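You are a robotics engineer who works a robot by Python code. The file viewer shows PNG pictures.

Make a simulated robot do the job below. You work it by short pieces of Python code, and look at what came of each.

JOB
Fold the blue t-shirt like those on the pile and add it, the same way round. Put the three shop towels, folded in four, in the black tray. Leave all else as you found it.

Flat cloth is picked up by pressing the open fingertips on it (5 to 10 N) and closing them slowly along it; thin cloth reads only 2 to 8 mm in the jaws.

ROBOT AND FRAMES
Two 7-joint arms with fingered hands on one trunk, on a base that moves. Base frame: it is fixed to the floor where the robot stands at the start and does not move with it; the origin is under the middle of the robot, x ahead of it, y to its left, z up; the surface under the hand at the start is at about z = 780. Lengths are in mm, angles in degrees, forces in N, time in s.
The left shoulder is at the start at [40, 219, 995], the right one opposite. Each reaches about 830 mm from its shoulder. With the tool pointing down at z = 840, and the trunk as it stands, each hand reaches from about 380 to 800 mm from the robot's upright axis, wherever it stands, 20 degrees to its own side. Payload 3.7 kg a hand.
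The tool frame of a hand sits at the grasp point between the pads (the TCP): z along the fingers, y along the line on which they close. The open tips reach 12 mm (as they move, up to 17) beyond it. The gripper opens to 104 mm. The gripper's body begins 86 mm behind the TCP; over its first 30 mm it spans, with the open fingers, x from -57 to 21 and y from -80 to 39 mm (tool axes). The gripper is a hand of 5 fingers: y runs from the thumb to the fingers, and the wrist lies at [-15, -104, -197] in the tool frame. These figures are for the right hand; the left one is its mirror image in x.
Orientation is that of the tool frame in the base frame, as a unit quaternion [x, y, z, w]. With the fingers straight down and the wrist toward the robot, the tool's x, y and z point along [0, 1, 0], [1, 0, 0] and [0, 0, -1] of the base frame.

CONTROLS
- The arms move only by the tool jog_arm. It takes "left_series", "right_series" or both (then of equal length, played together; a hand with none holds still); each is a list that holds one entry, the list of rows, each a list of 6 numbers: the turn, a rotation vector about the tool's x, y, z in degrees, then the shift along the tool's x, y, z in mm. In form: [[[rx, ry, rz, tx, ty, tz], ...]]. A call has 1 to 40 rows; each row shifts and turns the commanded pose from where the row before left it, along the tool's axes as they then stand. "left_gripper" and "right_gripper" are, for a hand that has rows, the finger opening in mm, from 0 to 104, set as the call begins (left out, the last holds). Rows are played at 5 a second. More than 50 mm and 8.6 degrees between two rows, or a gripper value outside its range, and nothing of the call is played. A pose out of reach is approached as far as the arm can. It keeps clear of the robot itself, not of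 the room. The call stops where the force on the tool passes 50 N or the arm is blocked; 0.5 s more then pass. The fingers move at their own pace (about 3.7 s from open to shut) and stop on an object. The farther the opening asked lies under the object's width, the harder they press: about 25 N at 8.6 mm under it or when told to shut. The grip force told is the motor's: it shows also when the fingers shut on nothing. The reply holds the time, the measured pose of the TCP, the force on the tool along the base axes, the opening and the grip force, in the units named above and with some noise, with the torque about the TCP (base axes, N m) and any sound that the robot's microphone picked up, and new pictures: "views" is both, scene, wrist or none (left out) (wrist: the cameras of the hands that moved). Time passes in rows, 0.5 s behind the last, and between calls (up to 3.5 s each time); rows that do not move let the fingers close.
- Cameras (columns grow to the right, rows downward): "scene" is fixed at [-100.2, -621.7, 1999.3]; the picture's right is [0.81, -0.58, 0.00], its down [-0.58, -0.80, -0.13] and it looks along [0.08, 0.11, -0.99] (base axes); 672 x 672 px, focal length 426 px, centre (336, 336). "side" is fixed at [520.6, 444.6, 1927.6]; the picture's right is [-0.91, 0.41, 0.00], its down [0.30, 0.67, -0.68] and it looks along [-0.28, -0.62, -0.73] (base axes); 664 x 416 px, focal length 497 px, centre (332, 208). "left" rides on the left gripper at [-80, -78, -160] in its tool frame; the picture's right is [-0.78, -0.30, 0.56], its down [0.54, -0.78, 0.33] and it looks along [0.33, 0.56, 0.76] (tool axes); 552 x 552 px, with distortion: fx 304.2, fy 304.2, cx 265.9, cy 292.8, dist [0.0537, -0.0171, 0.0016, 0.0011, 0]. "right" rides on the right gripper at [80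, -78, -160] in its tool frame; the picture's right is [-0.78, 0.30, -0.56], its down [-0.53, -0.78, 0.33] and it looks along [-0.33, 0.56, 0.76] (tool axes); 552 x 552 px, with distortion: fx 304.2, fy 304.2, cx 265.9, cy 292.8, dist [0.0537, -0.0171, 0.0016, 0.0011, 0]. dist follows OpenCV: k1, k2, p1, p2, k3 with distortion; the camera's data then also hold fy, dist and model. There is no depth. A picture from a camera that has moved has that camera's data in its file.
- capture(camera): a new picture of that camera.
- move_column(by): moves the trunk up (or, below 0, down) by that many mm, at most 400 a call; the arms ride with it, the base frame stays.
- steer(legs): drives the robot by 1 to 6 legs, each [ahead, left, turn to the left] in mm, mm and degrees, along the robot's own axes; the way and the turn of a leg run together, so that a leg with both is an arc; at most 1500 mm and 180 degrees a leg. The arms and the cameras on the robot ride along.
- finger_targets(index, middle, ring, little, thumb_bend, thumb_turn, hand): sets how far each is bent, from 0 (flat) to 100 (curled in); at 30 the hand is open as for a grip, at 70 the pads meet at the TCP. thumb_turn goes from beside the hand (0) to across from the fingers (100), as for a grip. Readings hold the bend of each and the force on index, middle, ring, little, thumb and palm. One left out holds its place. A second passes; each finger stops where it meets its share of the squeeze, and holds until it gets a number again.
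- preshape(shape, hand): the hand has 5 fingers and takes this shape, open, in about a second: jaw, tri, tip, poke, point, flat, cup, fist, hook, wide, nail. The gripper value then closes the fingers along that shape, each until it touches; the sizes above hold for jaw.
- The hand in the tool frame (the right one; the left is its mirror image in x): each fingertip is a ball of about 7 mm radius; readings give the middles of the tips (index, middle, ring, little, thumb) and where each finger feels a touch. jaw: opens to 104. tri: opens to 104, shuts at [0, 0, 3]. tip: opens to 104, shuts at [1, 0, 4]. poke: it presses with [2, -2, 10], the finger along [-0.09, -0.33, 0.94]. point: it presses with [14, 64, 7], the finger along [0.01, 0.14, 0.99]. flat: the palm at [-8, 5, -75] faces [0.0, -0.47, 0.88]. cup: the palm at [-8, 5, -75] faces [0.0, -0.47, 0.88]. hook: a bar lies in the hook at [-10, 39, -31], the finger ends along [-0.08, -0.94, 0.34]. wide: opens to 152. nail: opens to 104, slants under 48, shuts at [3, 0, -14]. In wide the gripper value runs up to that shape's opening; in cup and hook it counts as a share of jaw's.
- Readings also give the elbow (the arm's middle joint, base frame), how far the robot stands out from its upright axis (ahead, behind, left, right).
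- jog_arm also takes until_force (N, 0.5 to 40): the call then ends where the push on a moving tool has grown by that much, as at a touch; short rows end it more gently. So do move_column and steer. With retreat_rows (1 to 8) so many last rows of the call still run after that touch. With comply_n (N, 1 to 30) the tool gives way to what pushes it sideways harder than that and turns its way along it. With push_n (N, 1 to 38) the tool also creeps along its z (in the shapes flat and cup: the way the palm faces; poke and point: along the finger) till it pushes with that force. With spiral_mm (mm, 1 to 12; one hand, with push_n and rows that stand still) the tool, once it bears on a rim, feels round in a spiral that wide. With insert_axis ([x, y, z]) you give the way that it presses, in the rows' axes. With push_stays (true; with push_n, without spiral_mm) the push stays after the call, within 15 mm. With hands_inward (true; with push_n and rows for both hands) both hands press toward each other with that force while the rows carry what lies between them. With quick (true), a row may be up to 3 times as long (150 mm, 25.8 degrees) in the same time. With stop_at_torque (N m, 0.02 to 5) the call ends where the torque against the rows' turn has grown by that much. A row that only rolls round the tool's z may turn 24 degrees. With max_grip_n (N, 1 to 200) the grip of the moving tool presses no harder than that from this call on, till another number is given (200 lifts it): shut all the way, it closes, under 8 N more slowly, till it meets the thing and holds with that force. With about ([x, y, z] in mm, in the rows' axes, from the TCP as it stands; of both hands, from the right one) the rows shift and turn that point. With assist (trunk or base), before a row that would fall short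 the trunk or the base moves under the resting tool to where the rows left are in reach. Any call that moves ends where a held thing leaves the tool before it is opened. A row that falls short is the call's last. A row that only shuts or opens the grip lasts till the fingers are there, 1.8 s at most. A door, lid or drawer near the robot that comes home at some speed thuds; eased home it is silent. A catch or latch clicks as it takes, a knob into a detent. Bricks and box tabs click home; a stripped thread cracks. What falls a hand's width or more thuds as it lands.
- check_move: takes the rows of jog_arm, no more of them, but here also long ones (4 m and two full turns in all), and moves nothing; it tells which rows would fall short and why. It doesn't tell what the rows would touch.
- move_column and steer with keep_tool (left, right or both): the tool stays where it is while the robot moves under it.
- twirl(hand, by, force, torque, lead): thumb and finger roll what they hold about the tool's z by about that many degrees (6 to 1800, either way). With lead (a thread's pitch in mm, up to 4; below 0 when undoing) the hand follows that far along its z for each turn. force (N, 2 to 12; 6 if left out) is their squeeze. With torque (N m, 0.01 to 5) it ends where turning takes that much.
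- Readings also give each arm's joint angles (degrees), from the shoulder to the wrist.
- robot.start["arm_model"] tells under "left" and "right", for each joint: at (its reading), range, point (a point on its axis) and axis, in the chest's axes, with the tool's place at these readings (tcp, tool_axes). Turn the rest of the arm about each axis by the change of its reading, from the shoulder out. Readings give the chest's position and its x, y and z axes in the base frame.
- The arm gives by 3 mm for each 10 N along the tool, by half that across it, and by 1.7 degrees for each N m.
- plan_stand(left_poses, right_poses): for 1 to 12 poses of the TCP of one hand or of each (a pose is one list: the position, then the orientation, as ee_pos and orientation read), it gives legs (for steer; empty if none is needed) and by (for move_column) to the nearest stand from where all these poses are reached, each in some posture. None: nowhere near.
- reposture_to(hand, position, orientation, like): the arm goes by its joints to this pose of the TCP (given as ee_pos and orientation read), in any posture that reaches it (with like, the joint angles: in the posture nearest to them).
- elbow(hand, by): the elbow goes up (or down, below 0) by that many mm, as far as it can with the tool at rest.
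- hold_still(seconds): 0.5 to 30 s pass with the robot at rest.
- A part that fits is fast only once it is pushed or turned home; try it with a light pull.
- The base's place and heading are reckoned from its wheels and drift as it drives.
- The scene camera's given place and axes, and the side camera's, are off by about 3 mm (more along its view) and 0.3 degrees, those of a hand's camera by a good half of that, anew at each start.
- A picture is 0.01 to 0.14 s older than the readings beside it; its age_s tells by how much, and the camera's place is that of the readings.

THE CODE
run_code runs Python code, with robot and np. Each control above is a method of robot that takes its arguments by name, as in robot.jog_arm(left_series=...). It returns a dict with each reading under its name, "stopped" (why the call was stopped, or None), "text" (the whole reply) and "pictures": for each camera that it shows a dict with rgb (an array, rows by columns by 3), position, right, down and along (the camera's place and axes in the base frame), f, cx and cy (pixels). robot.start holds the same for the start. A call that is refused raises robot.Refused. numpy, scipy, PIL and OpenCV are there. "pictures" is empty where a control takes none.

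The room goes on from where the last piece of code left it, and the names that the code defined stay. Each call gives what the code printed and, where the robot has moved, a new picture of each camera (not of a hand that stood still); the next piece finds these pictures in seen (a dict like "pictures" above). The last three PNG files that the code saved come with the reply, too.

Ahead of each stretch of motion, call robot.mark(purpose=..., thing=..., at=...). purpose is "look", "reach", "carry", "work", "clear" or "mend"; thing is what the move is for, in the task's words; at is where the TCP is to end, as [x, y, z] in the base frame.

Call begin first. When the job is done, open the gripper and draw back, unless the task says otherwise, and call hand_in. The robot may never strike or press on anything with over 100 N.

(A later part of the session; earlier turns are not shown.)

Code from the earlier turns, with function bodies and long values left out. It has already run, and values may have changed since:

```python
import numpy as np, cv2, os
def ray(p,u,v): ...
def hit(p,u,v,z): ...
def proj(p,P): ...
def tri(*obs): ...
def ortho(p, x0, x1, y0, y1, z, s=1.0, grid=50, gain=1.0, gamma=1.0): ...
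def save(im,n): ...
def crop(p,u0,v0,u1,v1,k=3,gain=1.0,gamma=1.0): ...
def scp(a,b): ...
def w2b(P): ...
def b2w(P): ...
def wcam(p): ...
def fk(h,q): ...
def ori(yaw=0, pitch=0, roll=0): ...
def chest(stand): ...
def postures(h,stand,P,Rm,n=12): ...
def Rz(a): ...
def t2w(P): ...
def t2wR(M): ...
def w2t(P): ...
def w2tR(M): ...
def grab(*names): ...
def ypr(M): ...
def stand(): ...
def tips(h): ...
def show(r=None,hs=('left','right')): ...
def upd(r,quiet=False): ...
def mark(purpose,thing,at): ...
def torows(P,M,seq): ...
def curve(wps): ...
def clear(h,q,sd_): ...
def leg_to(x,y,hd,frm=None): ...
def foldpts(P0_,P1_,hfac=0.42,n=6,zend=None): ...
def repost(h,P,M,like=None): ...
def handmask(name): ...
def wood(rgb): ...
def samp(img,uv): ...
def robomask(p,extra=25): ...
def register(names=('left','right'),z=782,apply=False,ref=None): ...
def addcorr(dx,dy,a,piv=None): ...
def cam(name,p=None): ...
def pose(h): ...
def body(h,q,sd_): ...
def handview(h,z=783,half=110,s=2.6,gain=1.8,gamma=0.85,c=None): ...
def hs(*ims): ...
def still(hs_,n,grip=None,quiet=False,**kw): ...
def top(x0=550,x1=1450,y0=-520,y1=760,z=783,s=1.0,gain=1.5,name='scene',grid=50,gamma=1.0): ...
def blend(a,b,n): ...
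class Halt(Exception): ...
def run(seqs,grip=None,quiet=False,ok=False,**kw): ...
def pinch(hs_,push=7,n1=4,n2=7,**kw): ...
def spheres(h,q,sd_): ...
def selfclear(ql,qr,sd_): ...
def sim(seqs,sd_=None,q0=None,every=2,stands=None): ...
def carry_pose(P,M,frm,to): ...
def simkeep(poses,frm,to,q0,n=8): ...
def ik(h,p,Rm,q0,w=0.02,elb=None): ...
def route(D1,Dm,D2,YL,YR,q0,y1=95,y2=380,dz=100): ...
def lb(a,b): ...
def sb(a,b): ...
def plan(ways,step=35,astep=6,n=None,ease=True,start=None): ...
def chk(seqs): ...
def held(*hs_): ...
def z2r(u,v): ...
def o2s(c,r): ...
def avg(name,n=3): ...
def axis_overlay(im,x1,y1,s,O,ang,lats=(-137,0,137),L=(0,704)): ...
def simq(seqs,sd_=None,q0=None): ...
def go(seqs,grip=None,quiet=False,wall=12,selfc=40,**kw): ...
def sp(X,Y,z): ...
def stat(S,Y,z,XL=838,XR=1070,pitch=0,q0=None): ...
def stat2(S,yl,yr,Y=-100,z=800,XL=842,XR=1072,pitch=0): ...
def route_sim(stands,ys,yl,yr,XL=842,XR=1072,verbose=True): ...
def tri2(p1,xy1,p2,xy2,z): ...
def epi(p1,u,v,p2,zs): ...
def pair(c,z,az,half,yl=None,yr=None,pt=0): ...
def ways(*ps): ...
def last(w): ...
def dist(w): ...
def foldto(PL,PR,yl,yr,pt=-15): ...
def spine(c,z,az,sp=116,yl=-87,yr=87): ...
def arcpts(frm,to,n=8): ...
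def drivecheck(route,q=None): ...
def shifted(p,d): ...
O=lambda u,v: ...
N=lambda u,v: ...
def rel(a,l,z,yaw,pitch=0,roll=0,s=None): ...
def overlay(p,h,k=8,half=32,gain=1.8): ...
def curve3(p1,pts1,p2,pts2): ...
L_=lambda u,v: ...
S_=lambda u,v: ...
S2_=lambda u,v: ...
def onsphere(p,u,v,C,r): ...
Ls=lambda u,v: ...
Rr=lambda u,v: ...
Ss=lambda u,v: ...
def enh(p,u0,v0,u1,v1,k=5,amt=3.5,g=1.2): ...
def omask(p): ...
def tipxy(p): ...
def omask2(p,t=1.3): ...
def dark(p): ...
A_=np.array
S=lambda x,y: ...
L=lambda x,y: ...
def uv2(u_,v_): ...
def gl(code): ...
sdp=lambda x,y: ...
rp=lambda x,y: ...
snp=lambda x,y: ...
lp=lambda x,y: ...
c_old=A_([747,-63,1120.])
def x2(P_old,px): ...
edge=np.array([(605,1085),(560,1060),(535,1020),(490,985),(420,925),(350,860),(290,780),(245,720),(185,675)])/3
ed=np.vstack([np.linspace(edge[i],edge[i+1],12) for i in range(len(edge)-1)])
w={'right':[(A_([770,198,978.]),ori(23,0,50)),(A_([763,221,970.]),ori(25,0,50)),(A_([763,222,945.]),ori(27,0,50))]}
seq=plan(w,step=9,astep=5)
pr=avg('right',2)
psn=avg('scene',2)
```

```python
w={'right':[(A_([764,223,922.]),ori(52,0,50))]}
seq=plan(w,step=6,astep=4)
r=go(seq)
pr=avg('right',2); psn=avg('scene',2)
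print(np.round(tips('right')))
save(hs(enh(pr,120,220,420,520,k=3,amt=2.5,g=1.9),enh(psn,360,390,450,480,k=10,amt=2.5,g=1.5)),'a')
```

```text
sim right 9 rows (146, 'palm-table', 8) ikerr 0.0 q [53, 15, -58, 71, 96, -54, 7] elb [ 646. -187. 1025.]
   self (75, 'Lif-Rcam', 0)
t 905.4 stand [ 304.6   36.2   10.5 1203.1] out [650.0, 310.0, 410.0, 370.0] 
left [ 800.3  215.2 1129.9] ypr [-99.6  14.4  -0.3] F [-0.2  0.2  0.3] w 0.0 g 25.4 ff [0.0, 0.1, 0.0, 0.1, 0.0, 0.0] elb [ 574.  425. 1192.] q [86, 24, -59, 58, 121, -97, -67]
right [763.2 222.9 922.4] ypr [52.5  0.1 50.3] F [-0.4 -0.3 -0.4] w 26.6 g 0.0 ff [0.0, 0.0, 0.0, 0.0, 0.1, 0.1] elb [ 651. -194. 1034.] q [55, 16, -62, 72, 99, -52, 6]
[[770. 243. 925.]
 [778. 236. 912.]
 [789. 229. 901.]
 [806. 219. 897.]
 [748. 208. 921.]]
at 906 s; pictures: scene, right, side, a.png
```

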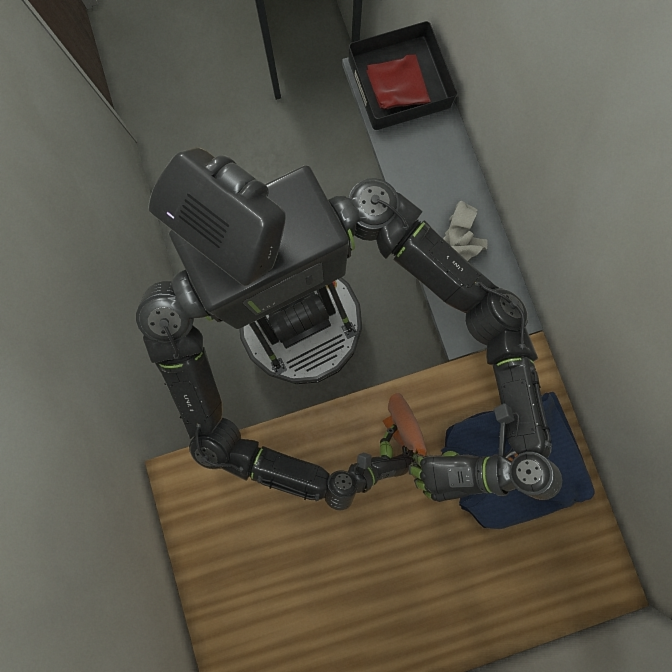

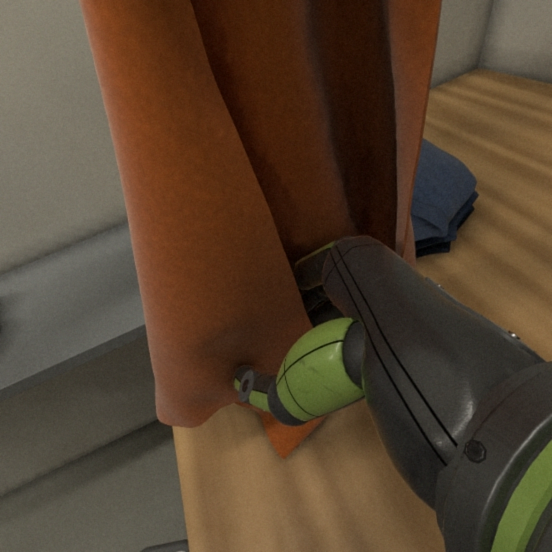

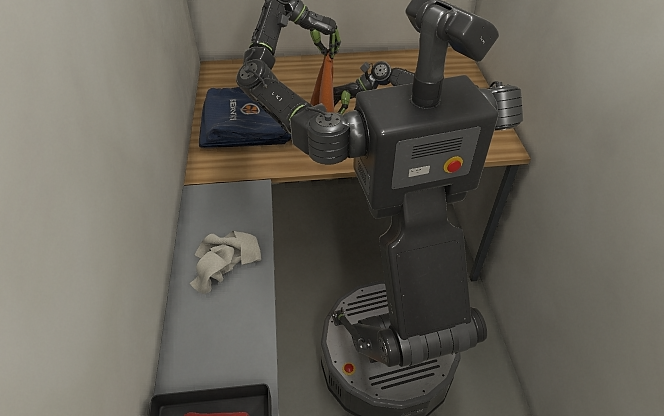

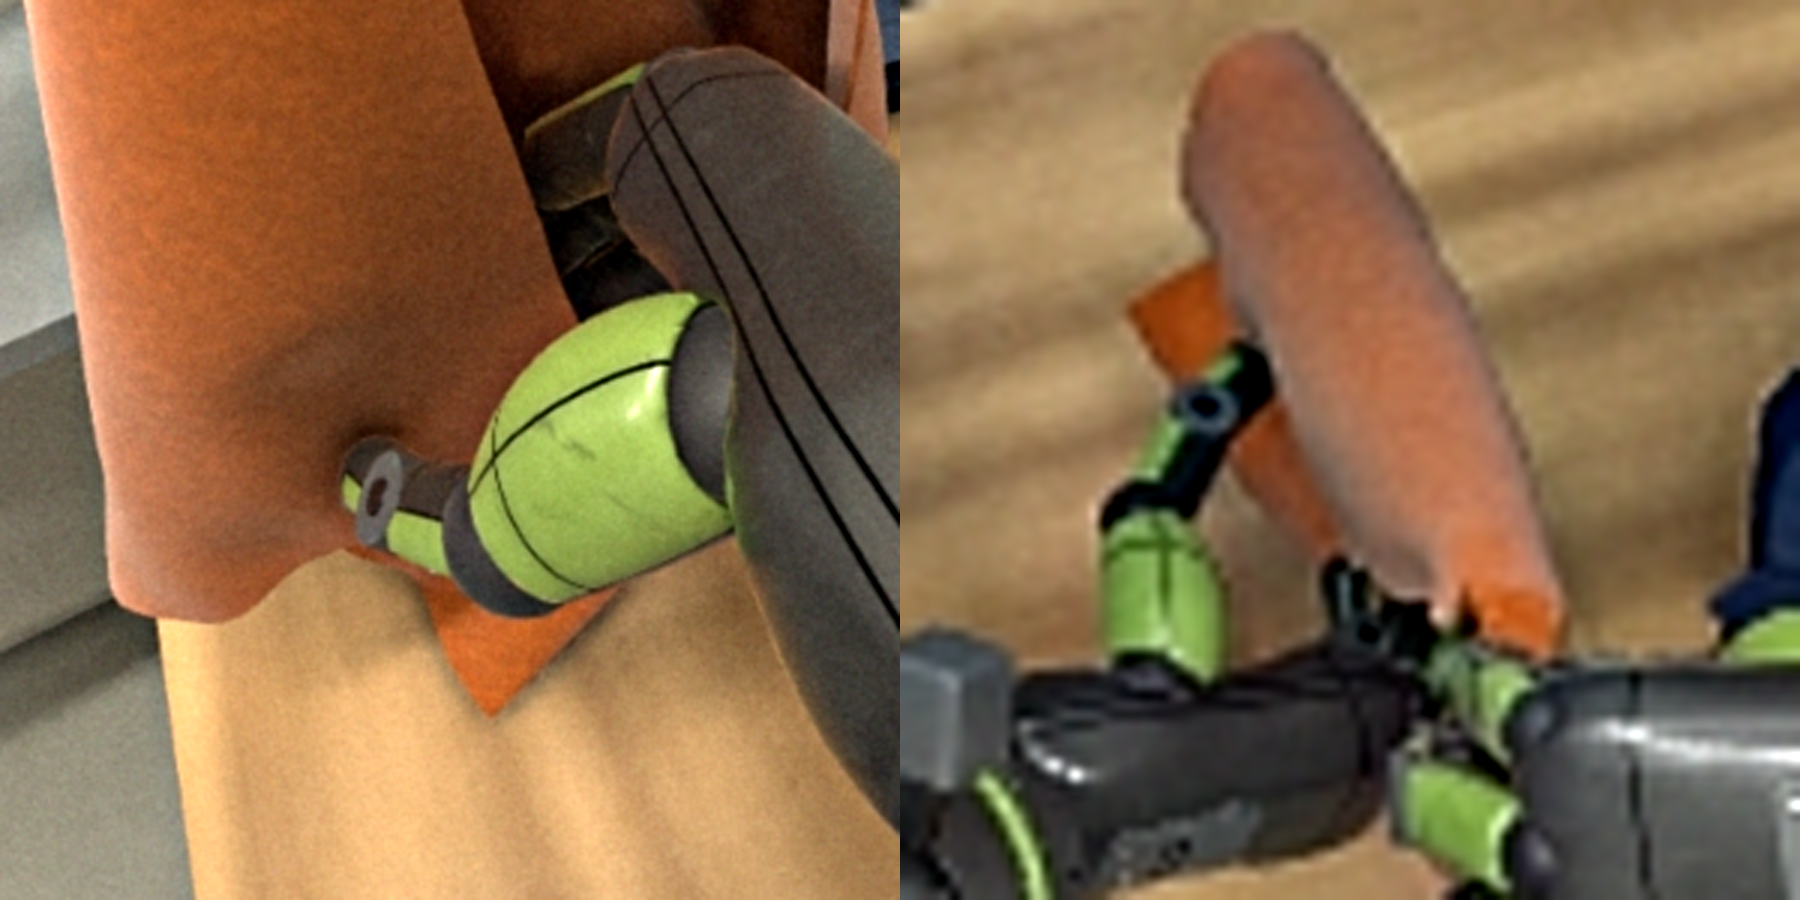

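```python
w={'right':[(A_([769,217,923.]),ori(50,0,50))]}
seq=plan(w,n=3); r=go(seq,quiet=True)
still(['right'],8,grip={'right':0})
held('left','right')
pr=avg('right',2)
save(enh(pr,120,220,420,520,k=3,amt=2.5,g=1.9),'a')
```

```text
t 909.9 stand [ 304.6   36.2   10.5 1203.1] out [650.0, 310.0, 410.0, 380.0] 
left [ 800.3  215.3 1129.8] ypr [-99.6  14.4  -0.3] F [0.  0.  0.1] w 0.0 g 24.5 ff [0.0, 0.0, 0.0, 0.0, 0.1, 0.0] elb [ 574.  425. 1192.] q [86, 24, -59, 58, 121, -97, -67]
right [769.2 217.3 922.6] ypr [49.9  0.  50.1] F [-0.5 -0.6 -0.2] w 0.0 g 24.7 ff [0.0, 0.0, 0.1, 0.0, 0.0, 0.0] elb [ 650. -203. 1034.] q [55, 18, -62, 74, 98, -50, 9]
at 910 s; pictures: scene, right, side, a.png
```

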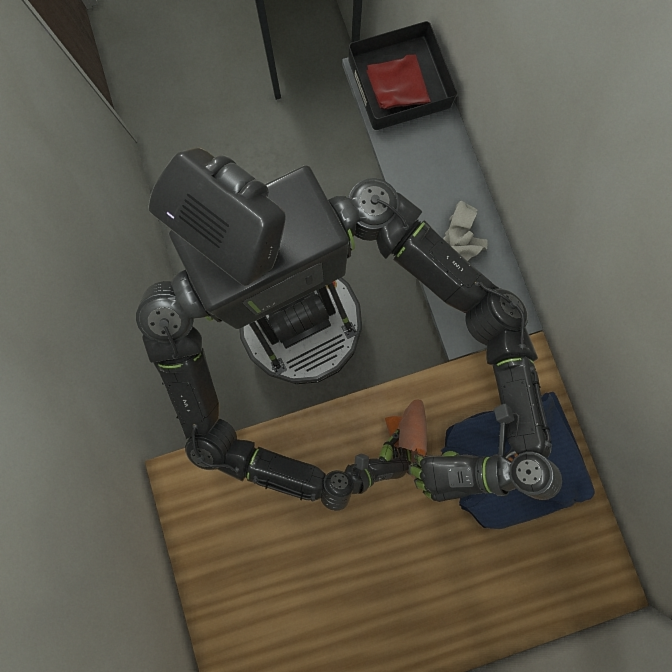

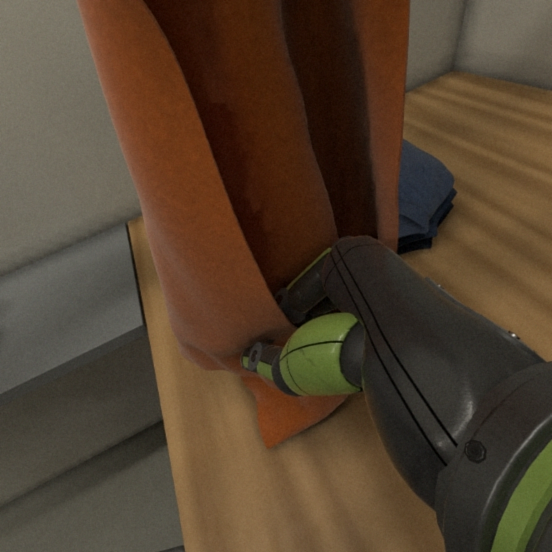

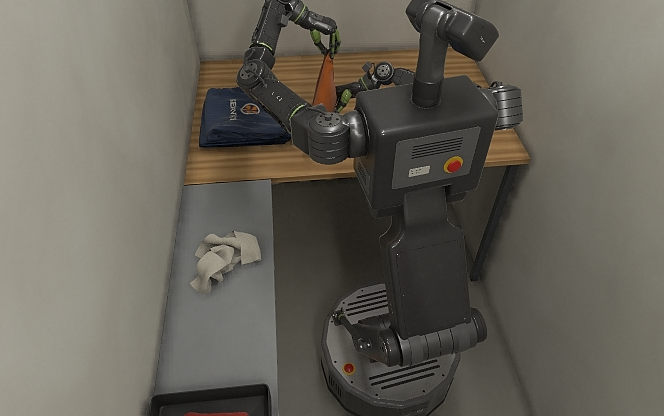

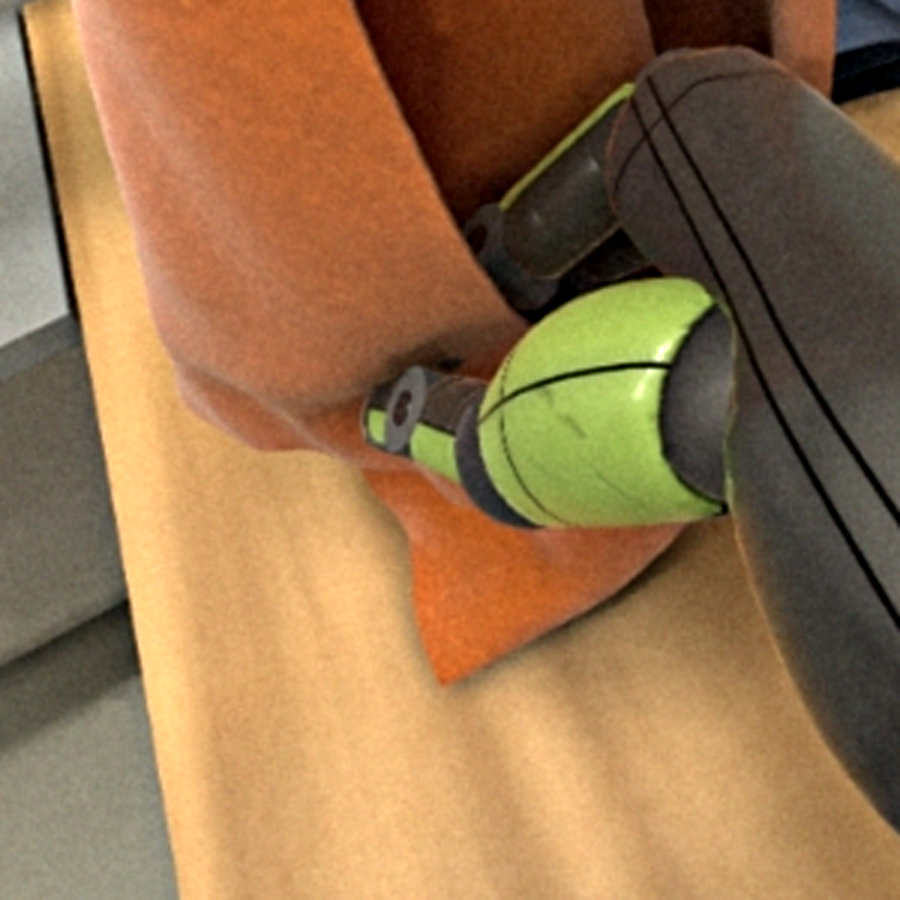

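```python
mark('work','orange shop towel',[915,-5,1140])
w={'left':[(A_([820,220,1135.]),ori(-76,12,0)),(A_([870,210,1140.]),ori(-50,12,-5)),(A_([930,195,1140.]),ori(-24,15,-10))],
   'right':[(A_([770,130,965.]),ori(36,0,45)),(A_([830,45,1040.]),ori(24,6,32)),(A_([918,-5,1140.]),ori(18,15,15))]}
seq=plan(w,step=18,astep=5)
print([round(float(np.linalg.norm(a[0]-b[0]))) for a,b in zip(seq['left'],seq['right'])])
r=go(seq); held('left','right')
pl,pr,psn,psd=grab('left','right','scene','side')
```

```text
[208, 205, 202, 200, 199, 199, 199, 199, 199, 199, 199, 199, 198, 198, 197, 197, 196, 197, 197, 197, 198, 199, 199, 200, 200]
sim left 25 rows (188, 'elb-Lwall', 8) ikerr 0.0 q [95, 27, -80, 72, 87, -50, 16] elb [ 565.  439. 1232.]
sim right 25 rows (50, 'elb-Rwall', 16) ikerr 0.0 q [79, 44, -58, 100, 58, -69, 51] elb [ 654. -333. 1171.]
   self (86, 'Lif-Rcam', 0)
t 915.8 stand [ 304.6   36.2   10.5 1204.3] out [690.0, 310.0, 420.0, 510.0] 
left [ 930.3  193.5 1140.6] ypr [-24.   15.3  -9.6] F [ 0.1 -0.1  0.6] w 0.0 g 24.7 ff [0.0, 0.0, 0.0, 0.0, 0.0, 0.1] elb [ 565.  437. 1218.] q [92, 27, -74, 74, 82, -54, 17]
right [ 918.4   -5.9 1141.1] ypr [17.9 15.  14.9] F [-0.8 -0.5 -1. ] w 0.0 g 25.1 ff [0.0, 0.0, 0.0, 0.0, 0.0, 0.1] elb [ 653. -338. 1179.] q [82, 45, -61, 101, 58, -69, 53]
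at 917 s; pictures: scene, right, left, side
```

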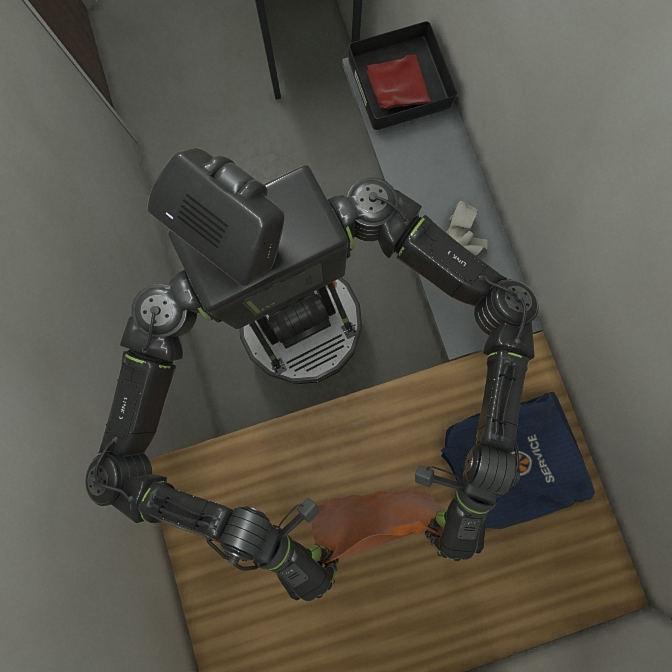

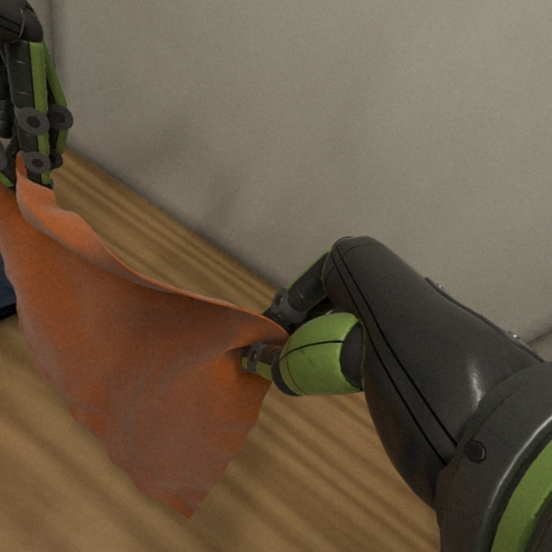

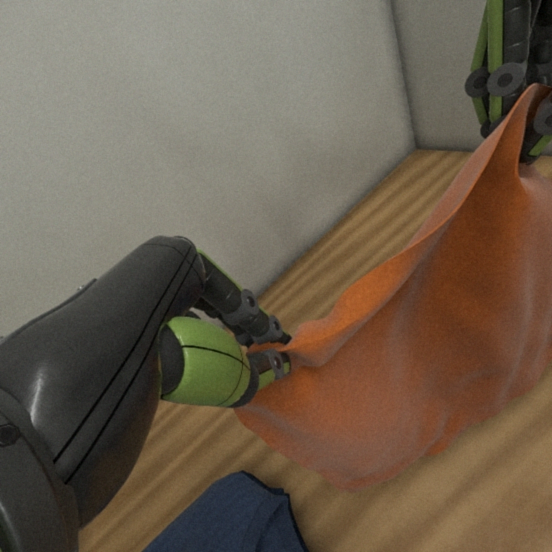

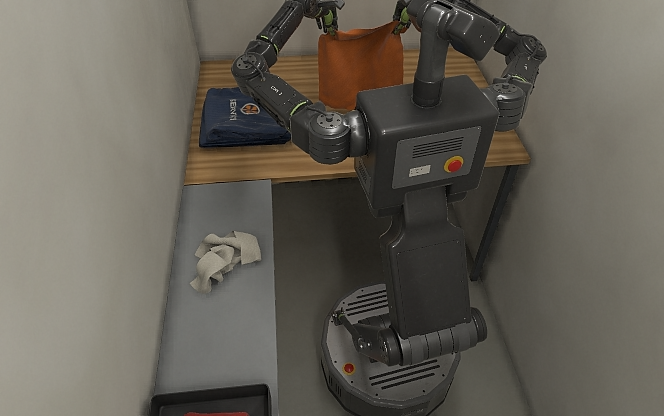

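```python
psd=avg('side',4); psn=avg('scene',4)
save(hs(enh(psd,300,0,420,120,k=6,amt=2.5,g=1.4),enh(psn,300,460,490,580,k=6,amt=2.5,g=1.5)),'a')
def two(x,z,yl,yr,pt,yawl=-10,yawr=14,rl=0,rr=0,dxl=0): return {'left':(A_([x+dxl,yl,z],float),ori(yawl,pt,rl)),'right':(A_([x,yr,z],float),ori(yawr,pt,rr))}
w=ways(two(1000,1115,160,-42,24,-10,14,-5,8),two(1010,1070,155,-47,24,-8,14,-3,5),two(925,975,155,-47,12,-8,14),two(825,885,155,-47,3,-8,14),two(740,812,155,-47,0,-8,14))
seq=plan(w,step=22); sim(seq)
```

```text
sim left 28 rows (86, 'palm-table', 27) ikerr 0.0 q [63, 30, -96, 106, 26, -65, 74] elb [ 527.  445. 1073.]
sim right 28 rows (47, 'elb-Rwall', 26) ikerr 0.0 q [46, 50, -81, 121, 18, -71, 76] elb [ 583. -368. 1058.]
   self (23, 'Lcam-Rcam', 26)
at 917 s; pictures: a.png
```

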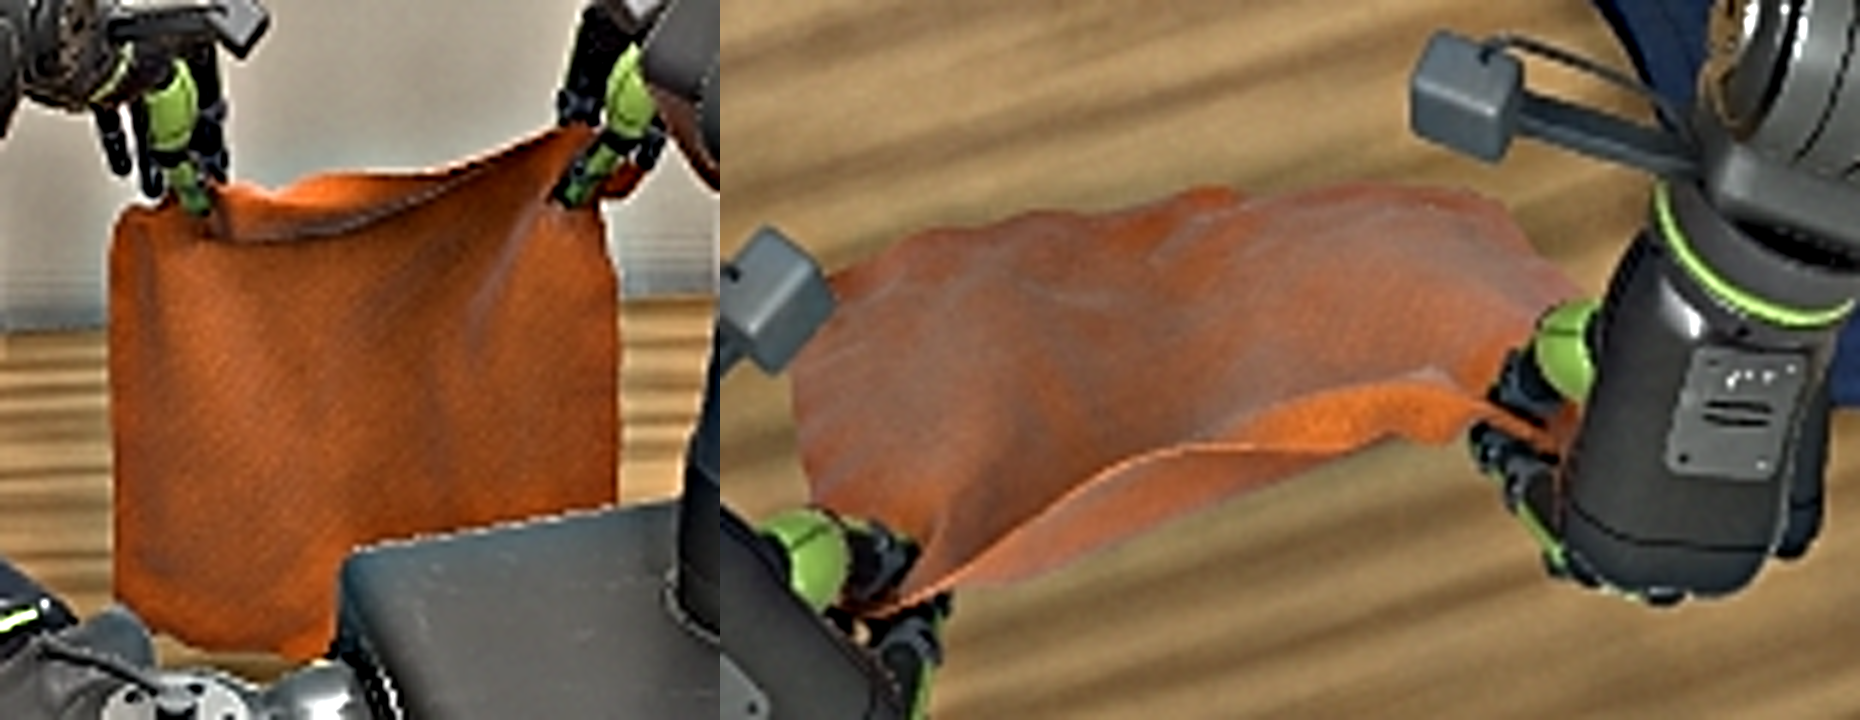

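```python
mark('work','orange shop towel',[740,55,815])
w=ways(two(1000,1115,160,-42,24,-14,15,-8,12),two(1010,1070,156,-47,24,-12,15,-7,10),two(925,975,156,-47,12,-12,15,-6,9),two(825,885,156,-47,3,-12,15,-6,8),two(742,814,156,-47,0,-12,15,-6,8))
seq=plan(w,step=22); r=go(seq); held('left','right')
pl,pr,psn,psd=grab('left','right','scene','side')
save(hs(ortho(pl,660,1100,-120,320,785,s=1.8,gain=1.5),ortho(psn,660,1100,-120,320,785,s=1.8,gain=1.5)),'a')
```

```text
sim left 28 rows (86, 'palm-table', 27) ikerr 0.0 q [61, 34, -92, 106, 30, -56, 67] elb [ 510.  461. 1069.]
sim right 28 rows (27, 'elb-Rwall', 26) ikerr 0.0 q [42, 55, -76, 120, 21, -60, 75] elb [ 565. -388. 1062.]
   self (71, 'Lcam-Rcam', 26)
t 922.8 stand [ 304.6   36.2   10.5 1202.8] out [510.0, 310.0, 440.0, 540.0] 
left [740.2 156.4 814.1] ypr [-12.3  -0.4  -6.2] F [-0.2  0.   0.3] w 0.0 g 24.6 ff [0.1, 0.1, 0.1, 0.1, 0.1, 0.0] elb [ 510.  462. 1075.] q [62, 34, -93, 107, 31, -55, 68]
right [742.7 -47.5 813. ] ypr [15.   0.4  8.2] F [-0.6 -0.6 -0.2] w 0.0 g 25.6 ff [0.1, 0.0, 0.1, 0.1, 0.1, 0.1] elb [ 565. -390. 1060.] q [43, 54, -76, 121, 21, -60, 75]
at 923 s; pictures: scene, right, left, side, a.png
```

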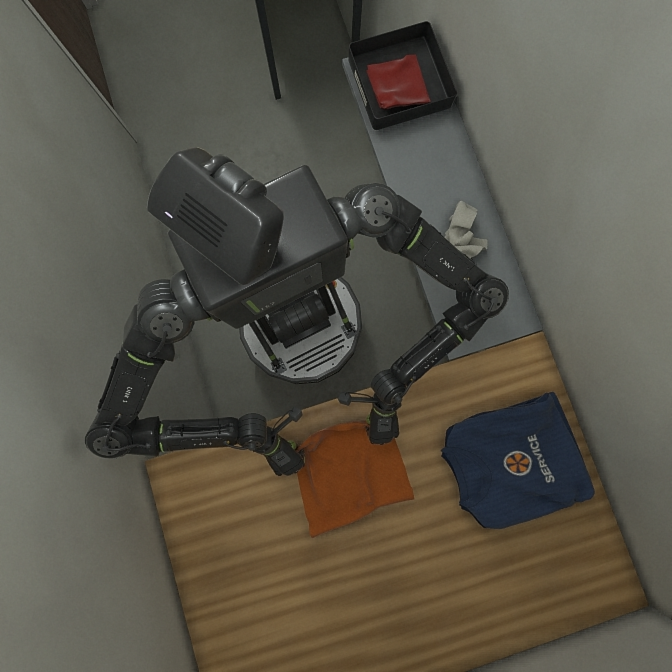

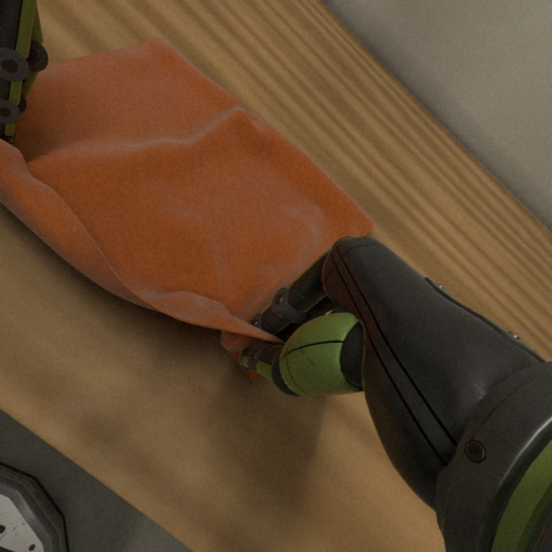

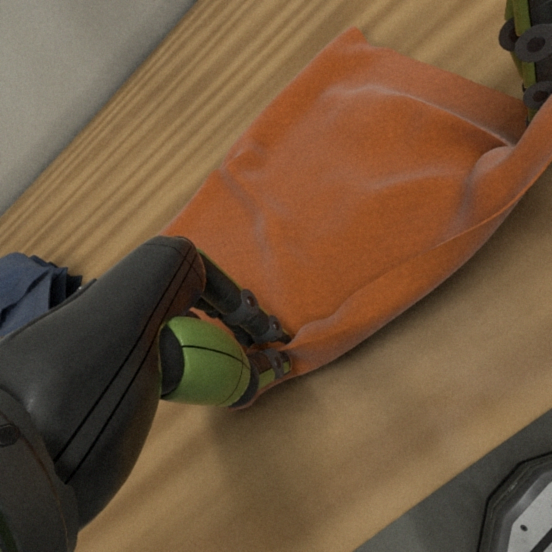

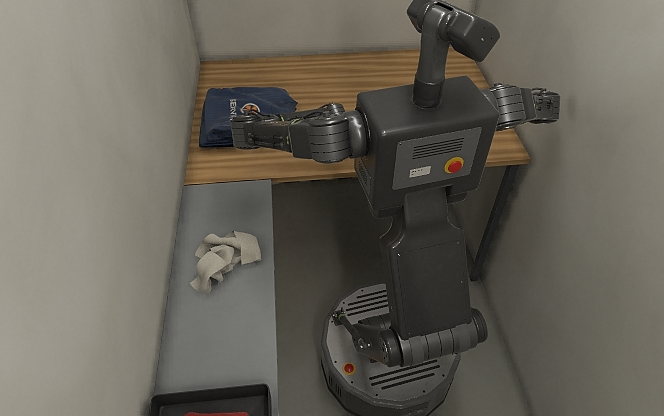

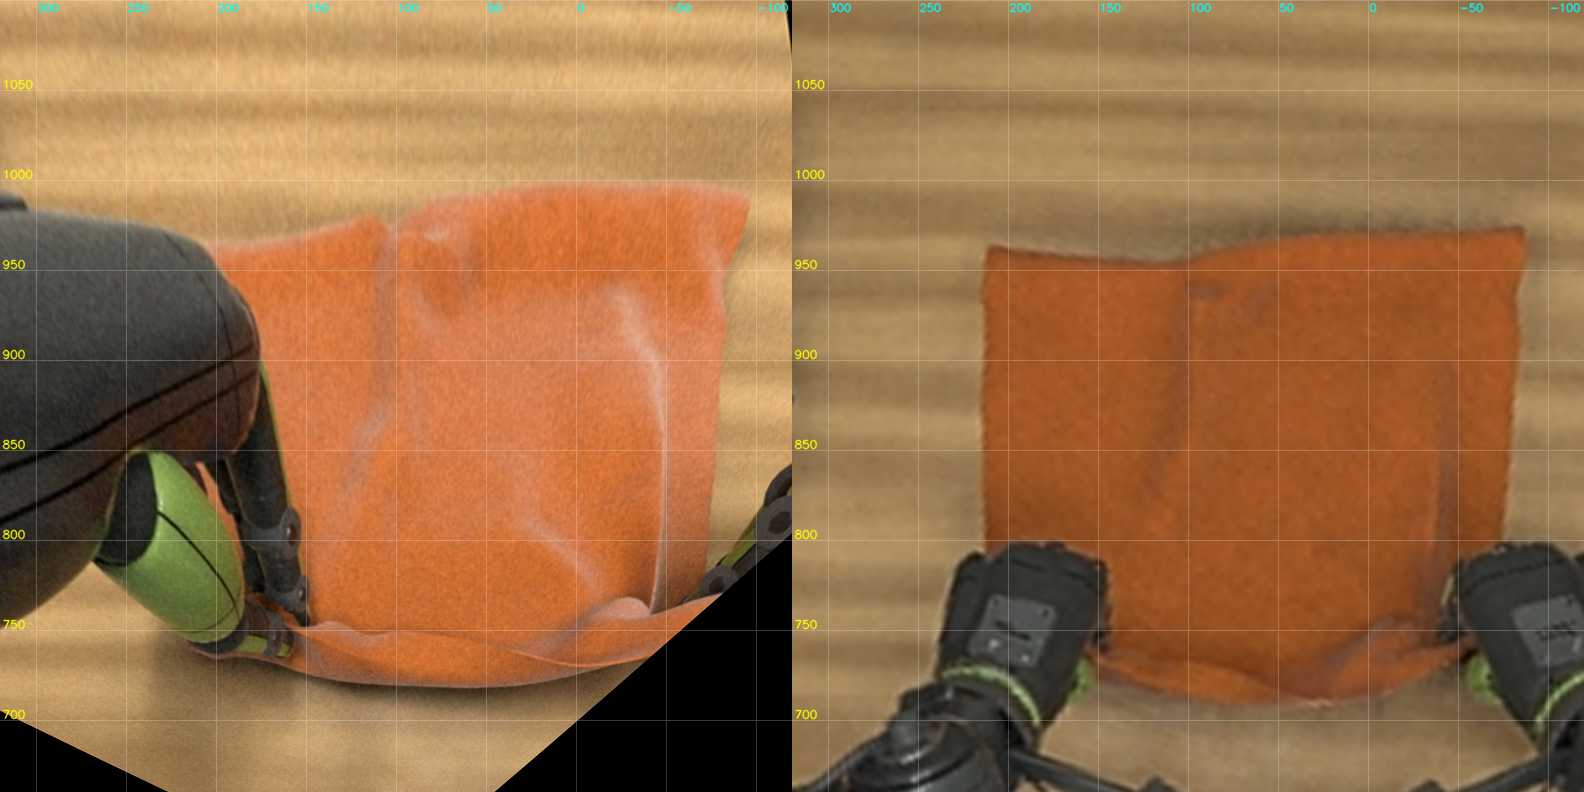

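```python
pl,pr,psn=avg('left',4),avg('right',4),avg('scene',4)
save(hs(enh(pl,200,10,430,200,k=4,amt=2.5,g=1.3)),'a')
save(hs(enh(pr,110,20,390,260,k=4,amt=2.5,g=1.7)),'b')
print('far right',tri((pl,357,27),(psn,*proj(psn,A_([974,-86,785.])))), tri((pr,374,230),(psn,*proj(psn,A_([974,-86,785.])))))
print('far left',tri((pr,152,38),(psn,*proj(psn,A_([963,211,785.])))))
```

```text
far right (array([970.6, -86.8, 792. ]), [2.3, 2.3]) (array([974.4, -84.7, 784.1]), [1.4, 1.4])
far left (array([956.6, 218.4, 782.6]), [9.9, 9.9])
at 923 s; pictures: a.png, b.png
```

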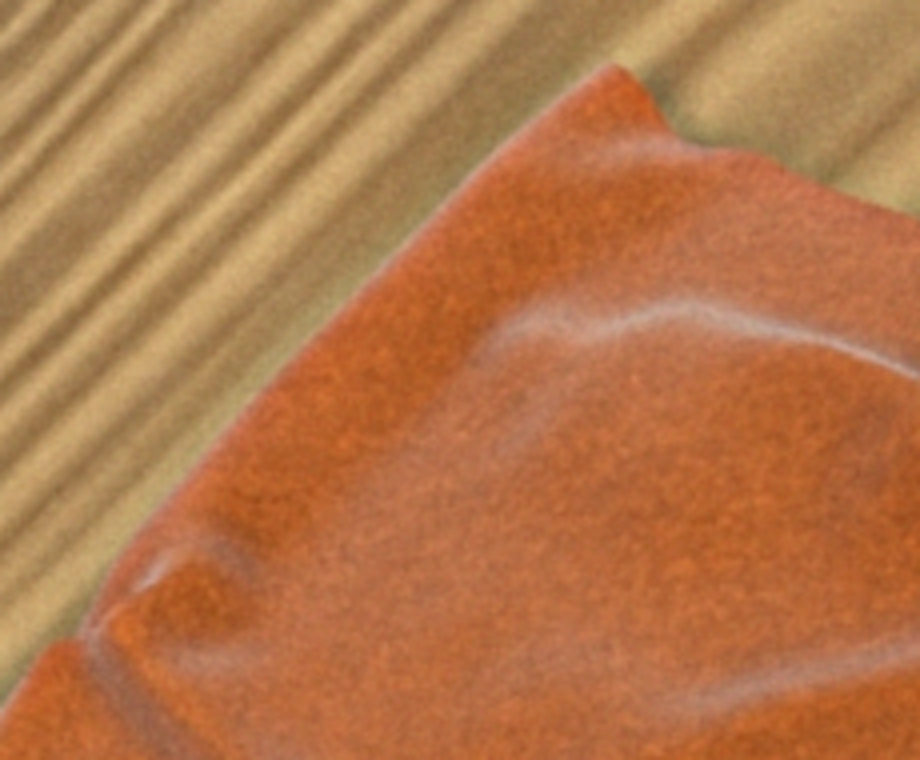

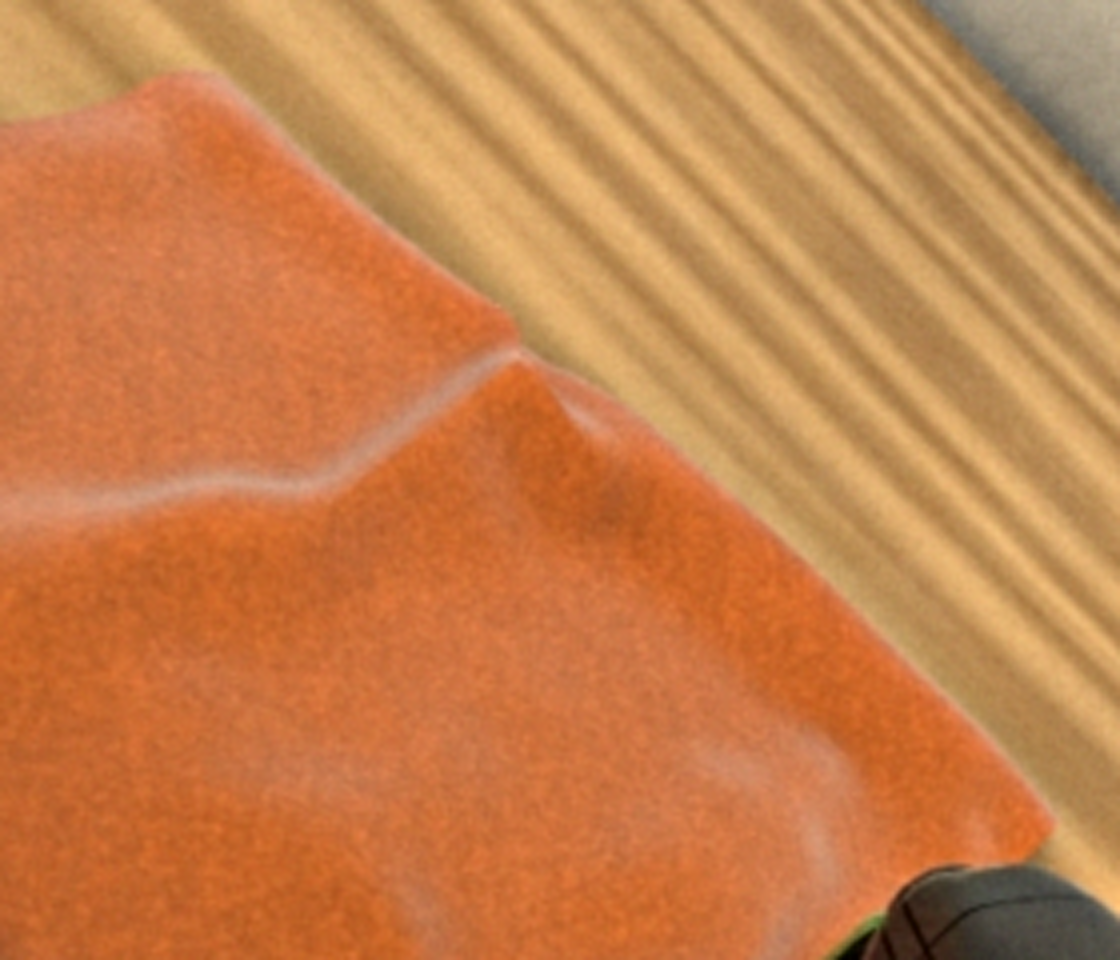

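```python
mark('mend','orange shop towel',[735,215,800])
still(['left'],5,grip={'left':34},quiet=True)
seq=plan({'left':[(A_([738,160,845.]),ori(-12,0,-5)),(A_([728,205,875.]),ori(-12,0,0))]},step=18); r=go(seq,grip={'left':42})
pl,pr,psn=avg('left',3),avg('right',2),avg('scene',3)
save(hs(enh(pl,200,260,460,500,k=3,amt=2.5,g=1.4),handview('left',z=788,half=90,s=4.0)),'a')
```

```text
sim left 7 rows (94, 'palm-table', 0) ikerr 0.0 q [70, 42, -92, 117, 36, -64, 64] elb [ 497.  497. 1115.]
   self (70, 'Lcam-Rcam', 0)
t 926.7 stand [ 304.6   36.2   10.5 1202.4] out [520.0, 320.0, 480.0, 540.0] 
left [727.5 205.3 874.5] ypr [-11.9   0.2  -0.2] F [-0.  -0.2  0.2] w 40.7 g 0.1 ff [0.0, 0.0, 0.0, 0.0, 0.0, 0.1] elb [ 494.  498. 1116.] q [70, 43, -92, 118, 36, -63, 65]
right [742.8 -47.1 813.4] ypr [15.   0.4  8.2] F [-0.7 -0.4  0. ] w 0.0 g 25.0 ff [0.0, 0.0, 0.0, 0.0, 0.1, 0.1] elb [ 565. -391. 1060.] q [43, 55, -76, 121, 21, -60, 75]
at 927 s; pictures: scene, left, side, a.png
```

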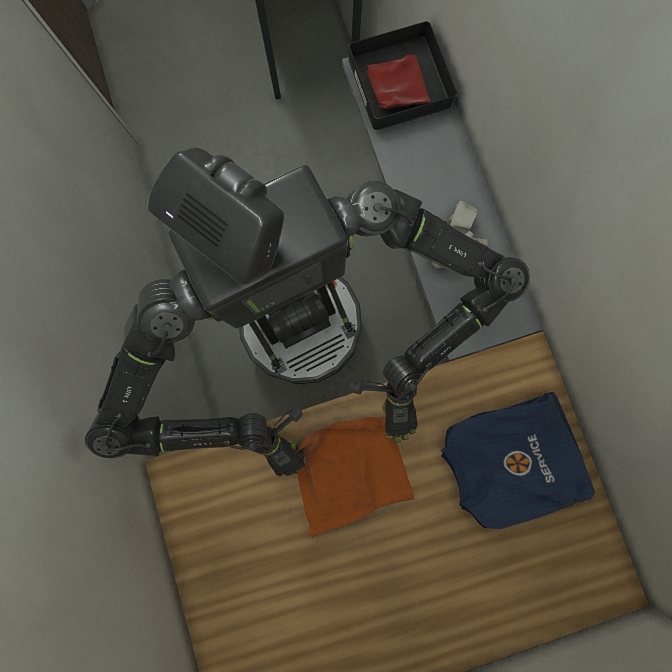

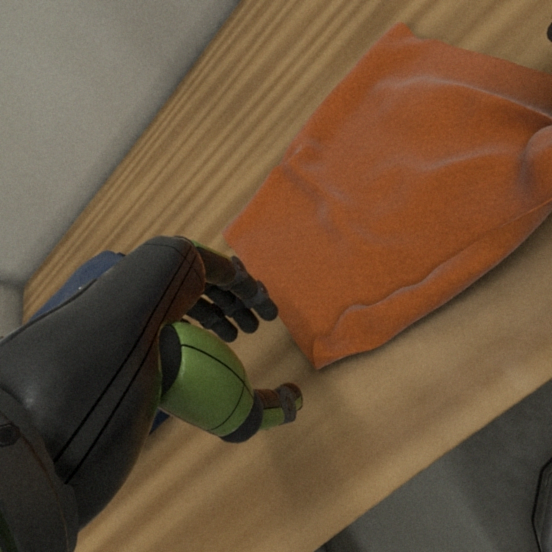

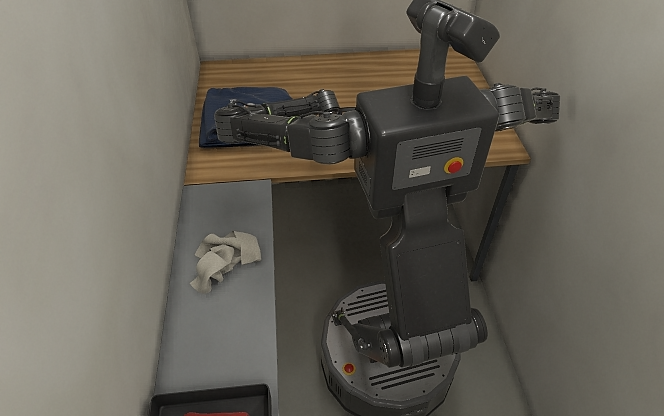

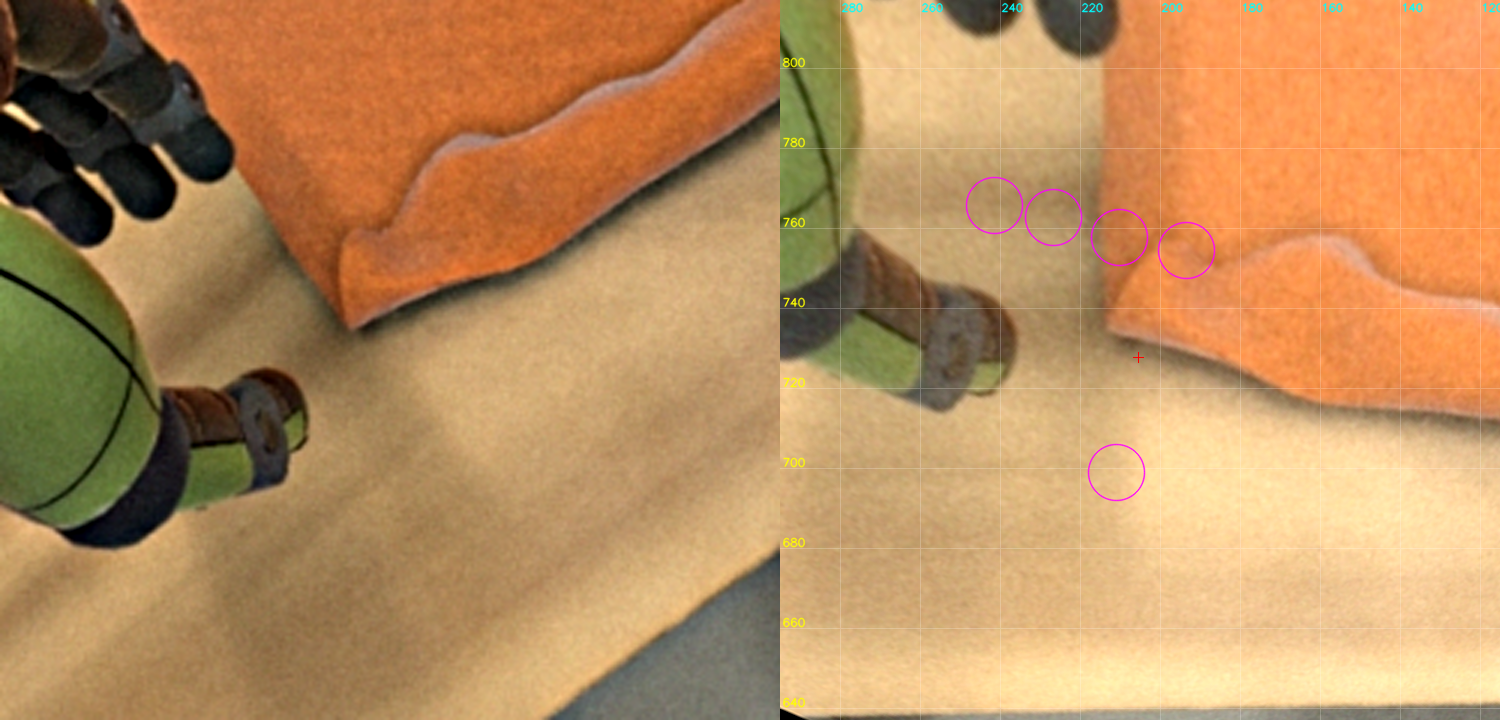

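```python
pl,pr,psn=avg('left',6),avg('right',5),avg('scene',6)
save(enh(pl,295,270,415,380,k=8,amt=3,g=1.4),'a')
save(hs(enh(pr,0,100,300,380,k=3,amt=2.5,g=1.8),enh(psn,290,405,410,475,k=7,amt=3,g=1.5)),'b')
print(proj(pr,A_([735,213,790.])))
```

```text
[-90.35215705  86.64206169]
at 927 s; pictures: a.png, b.png
```

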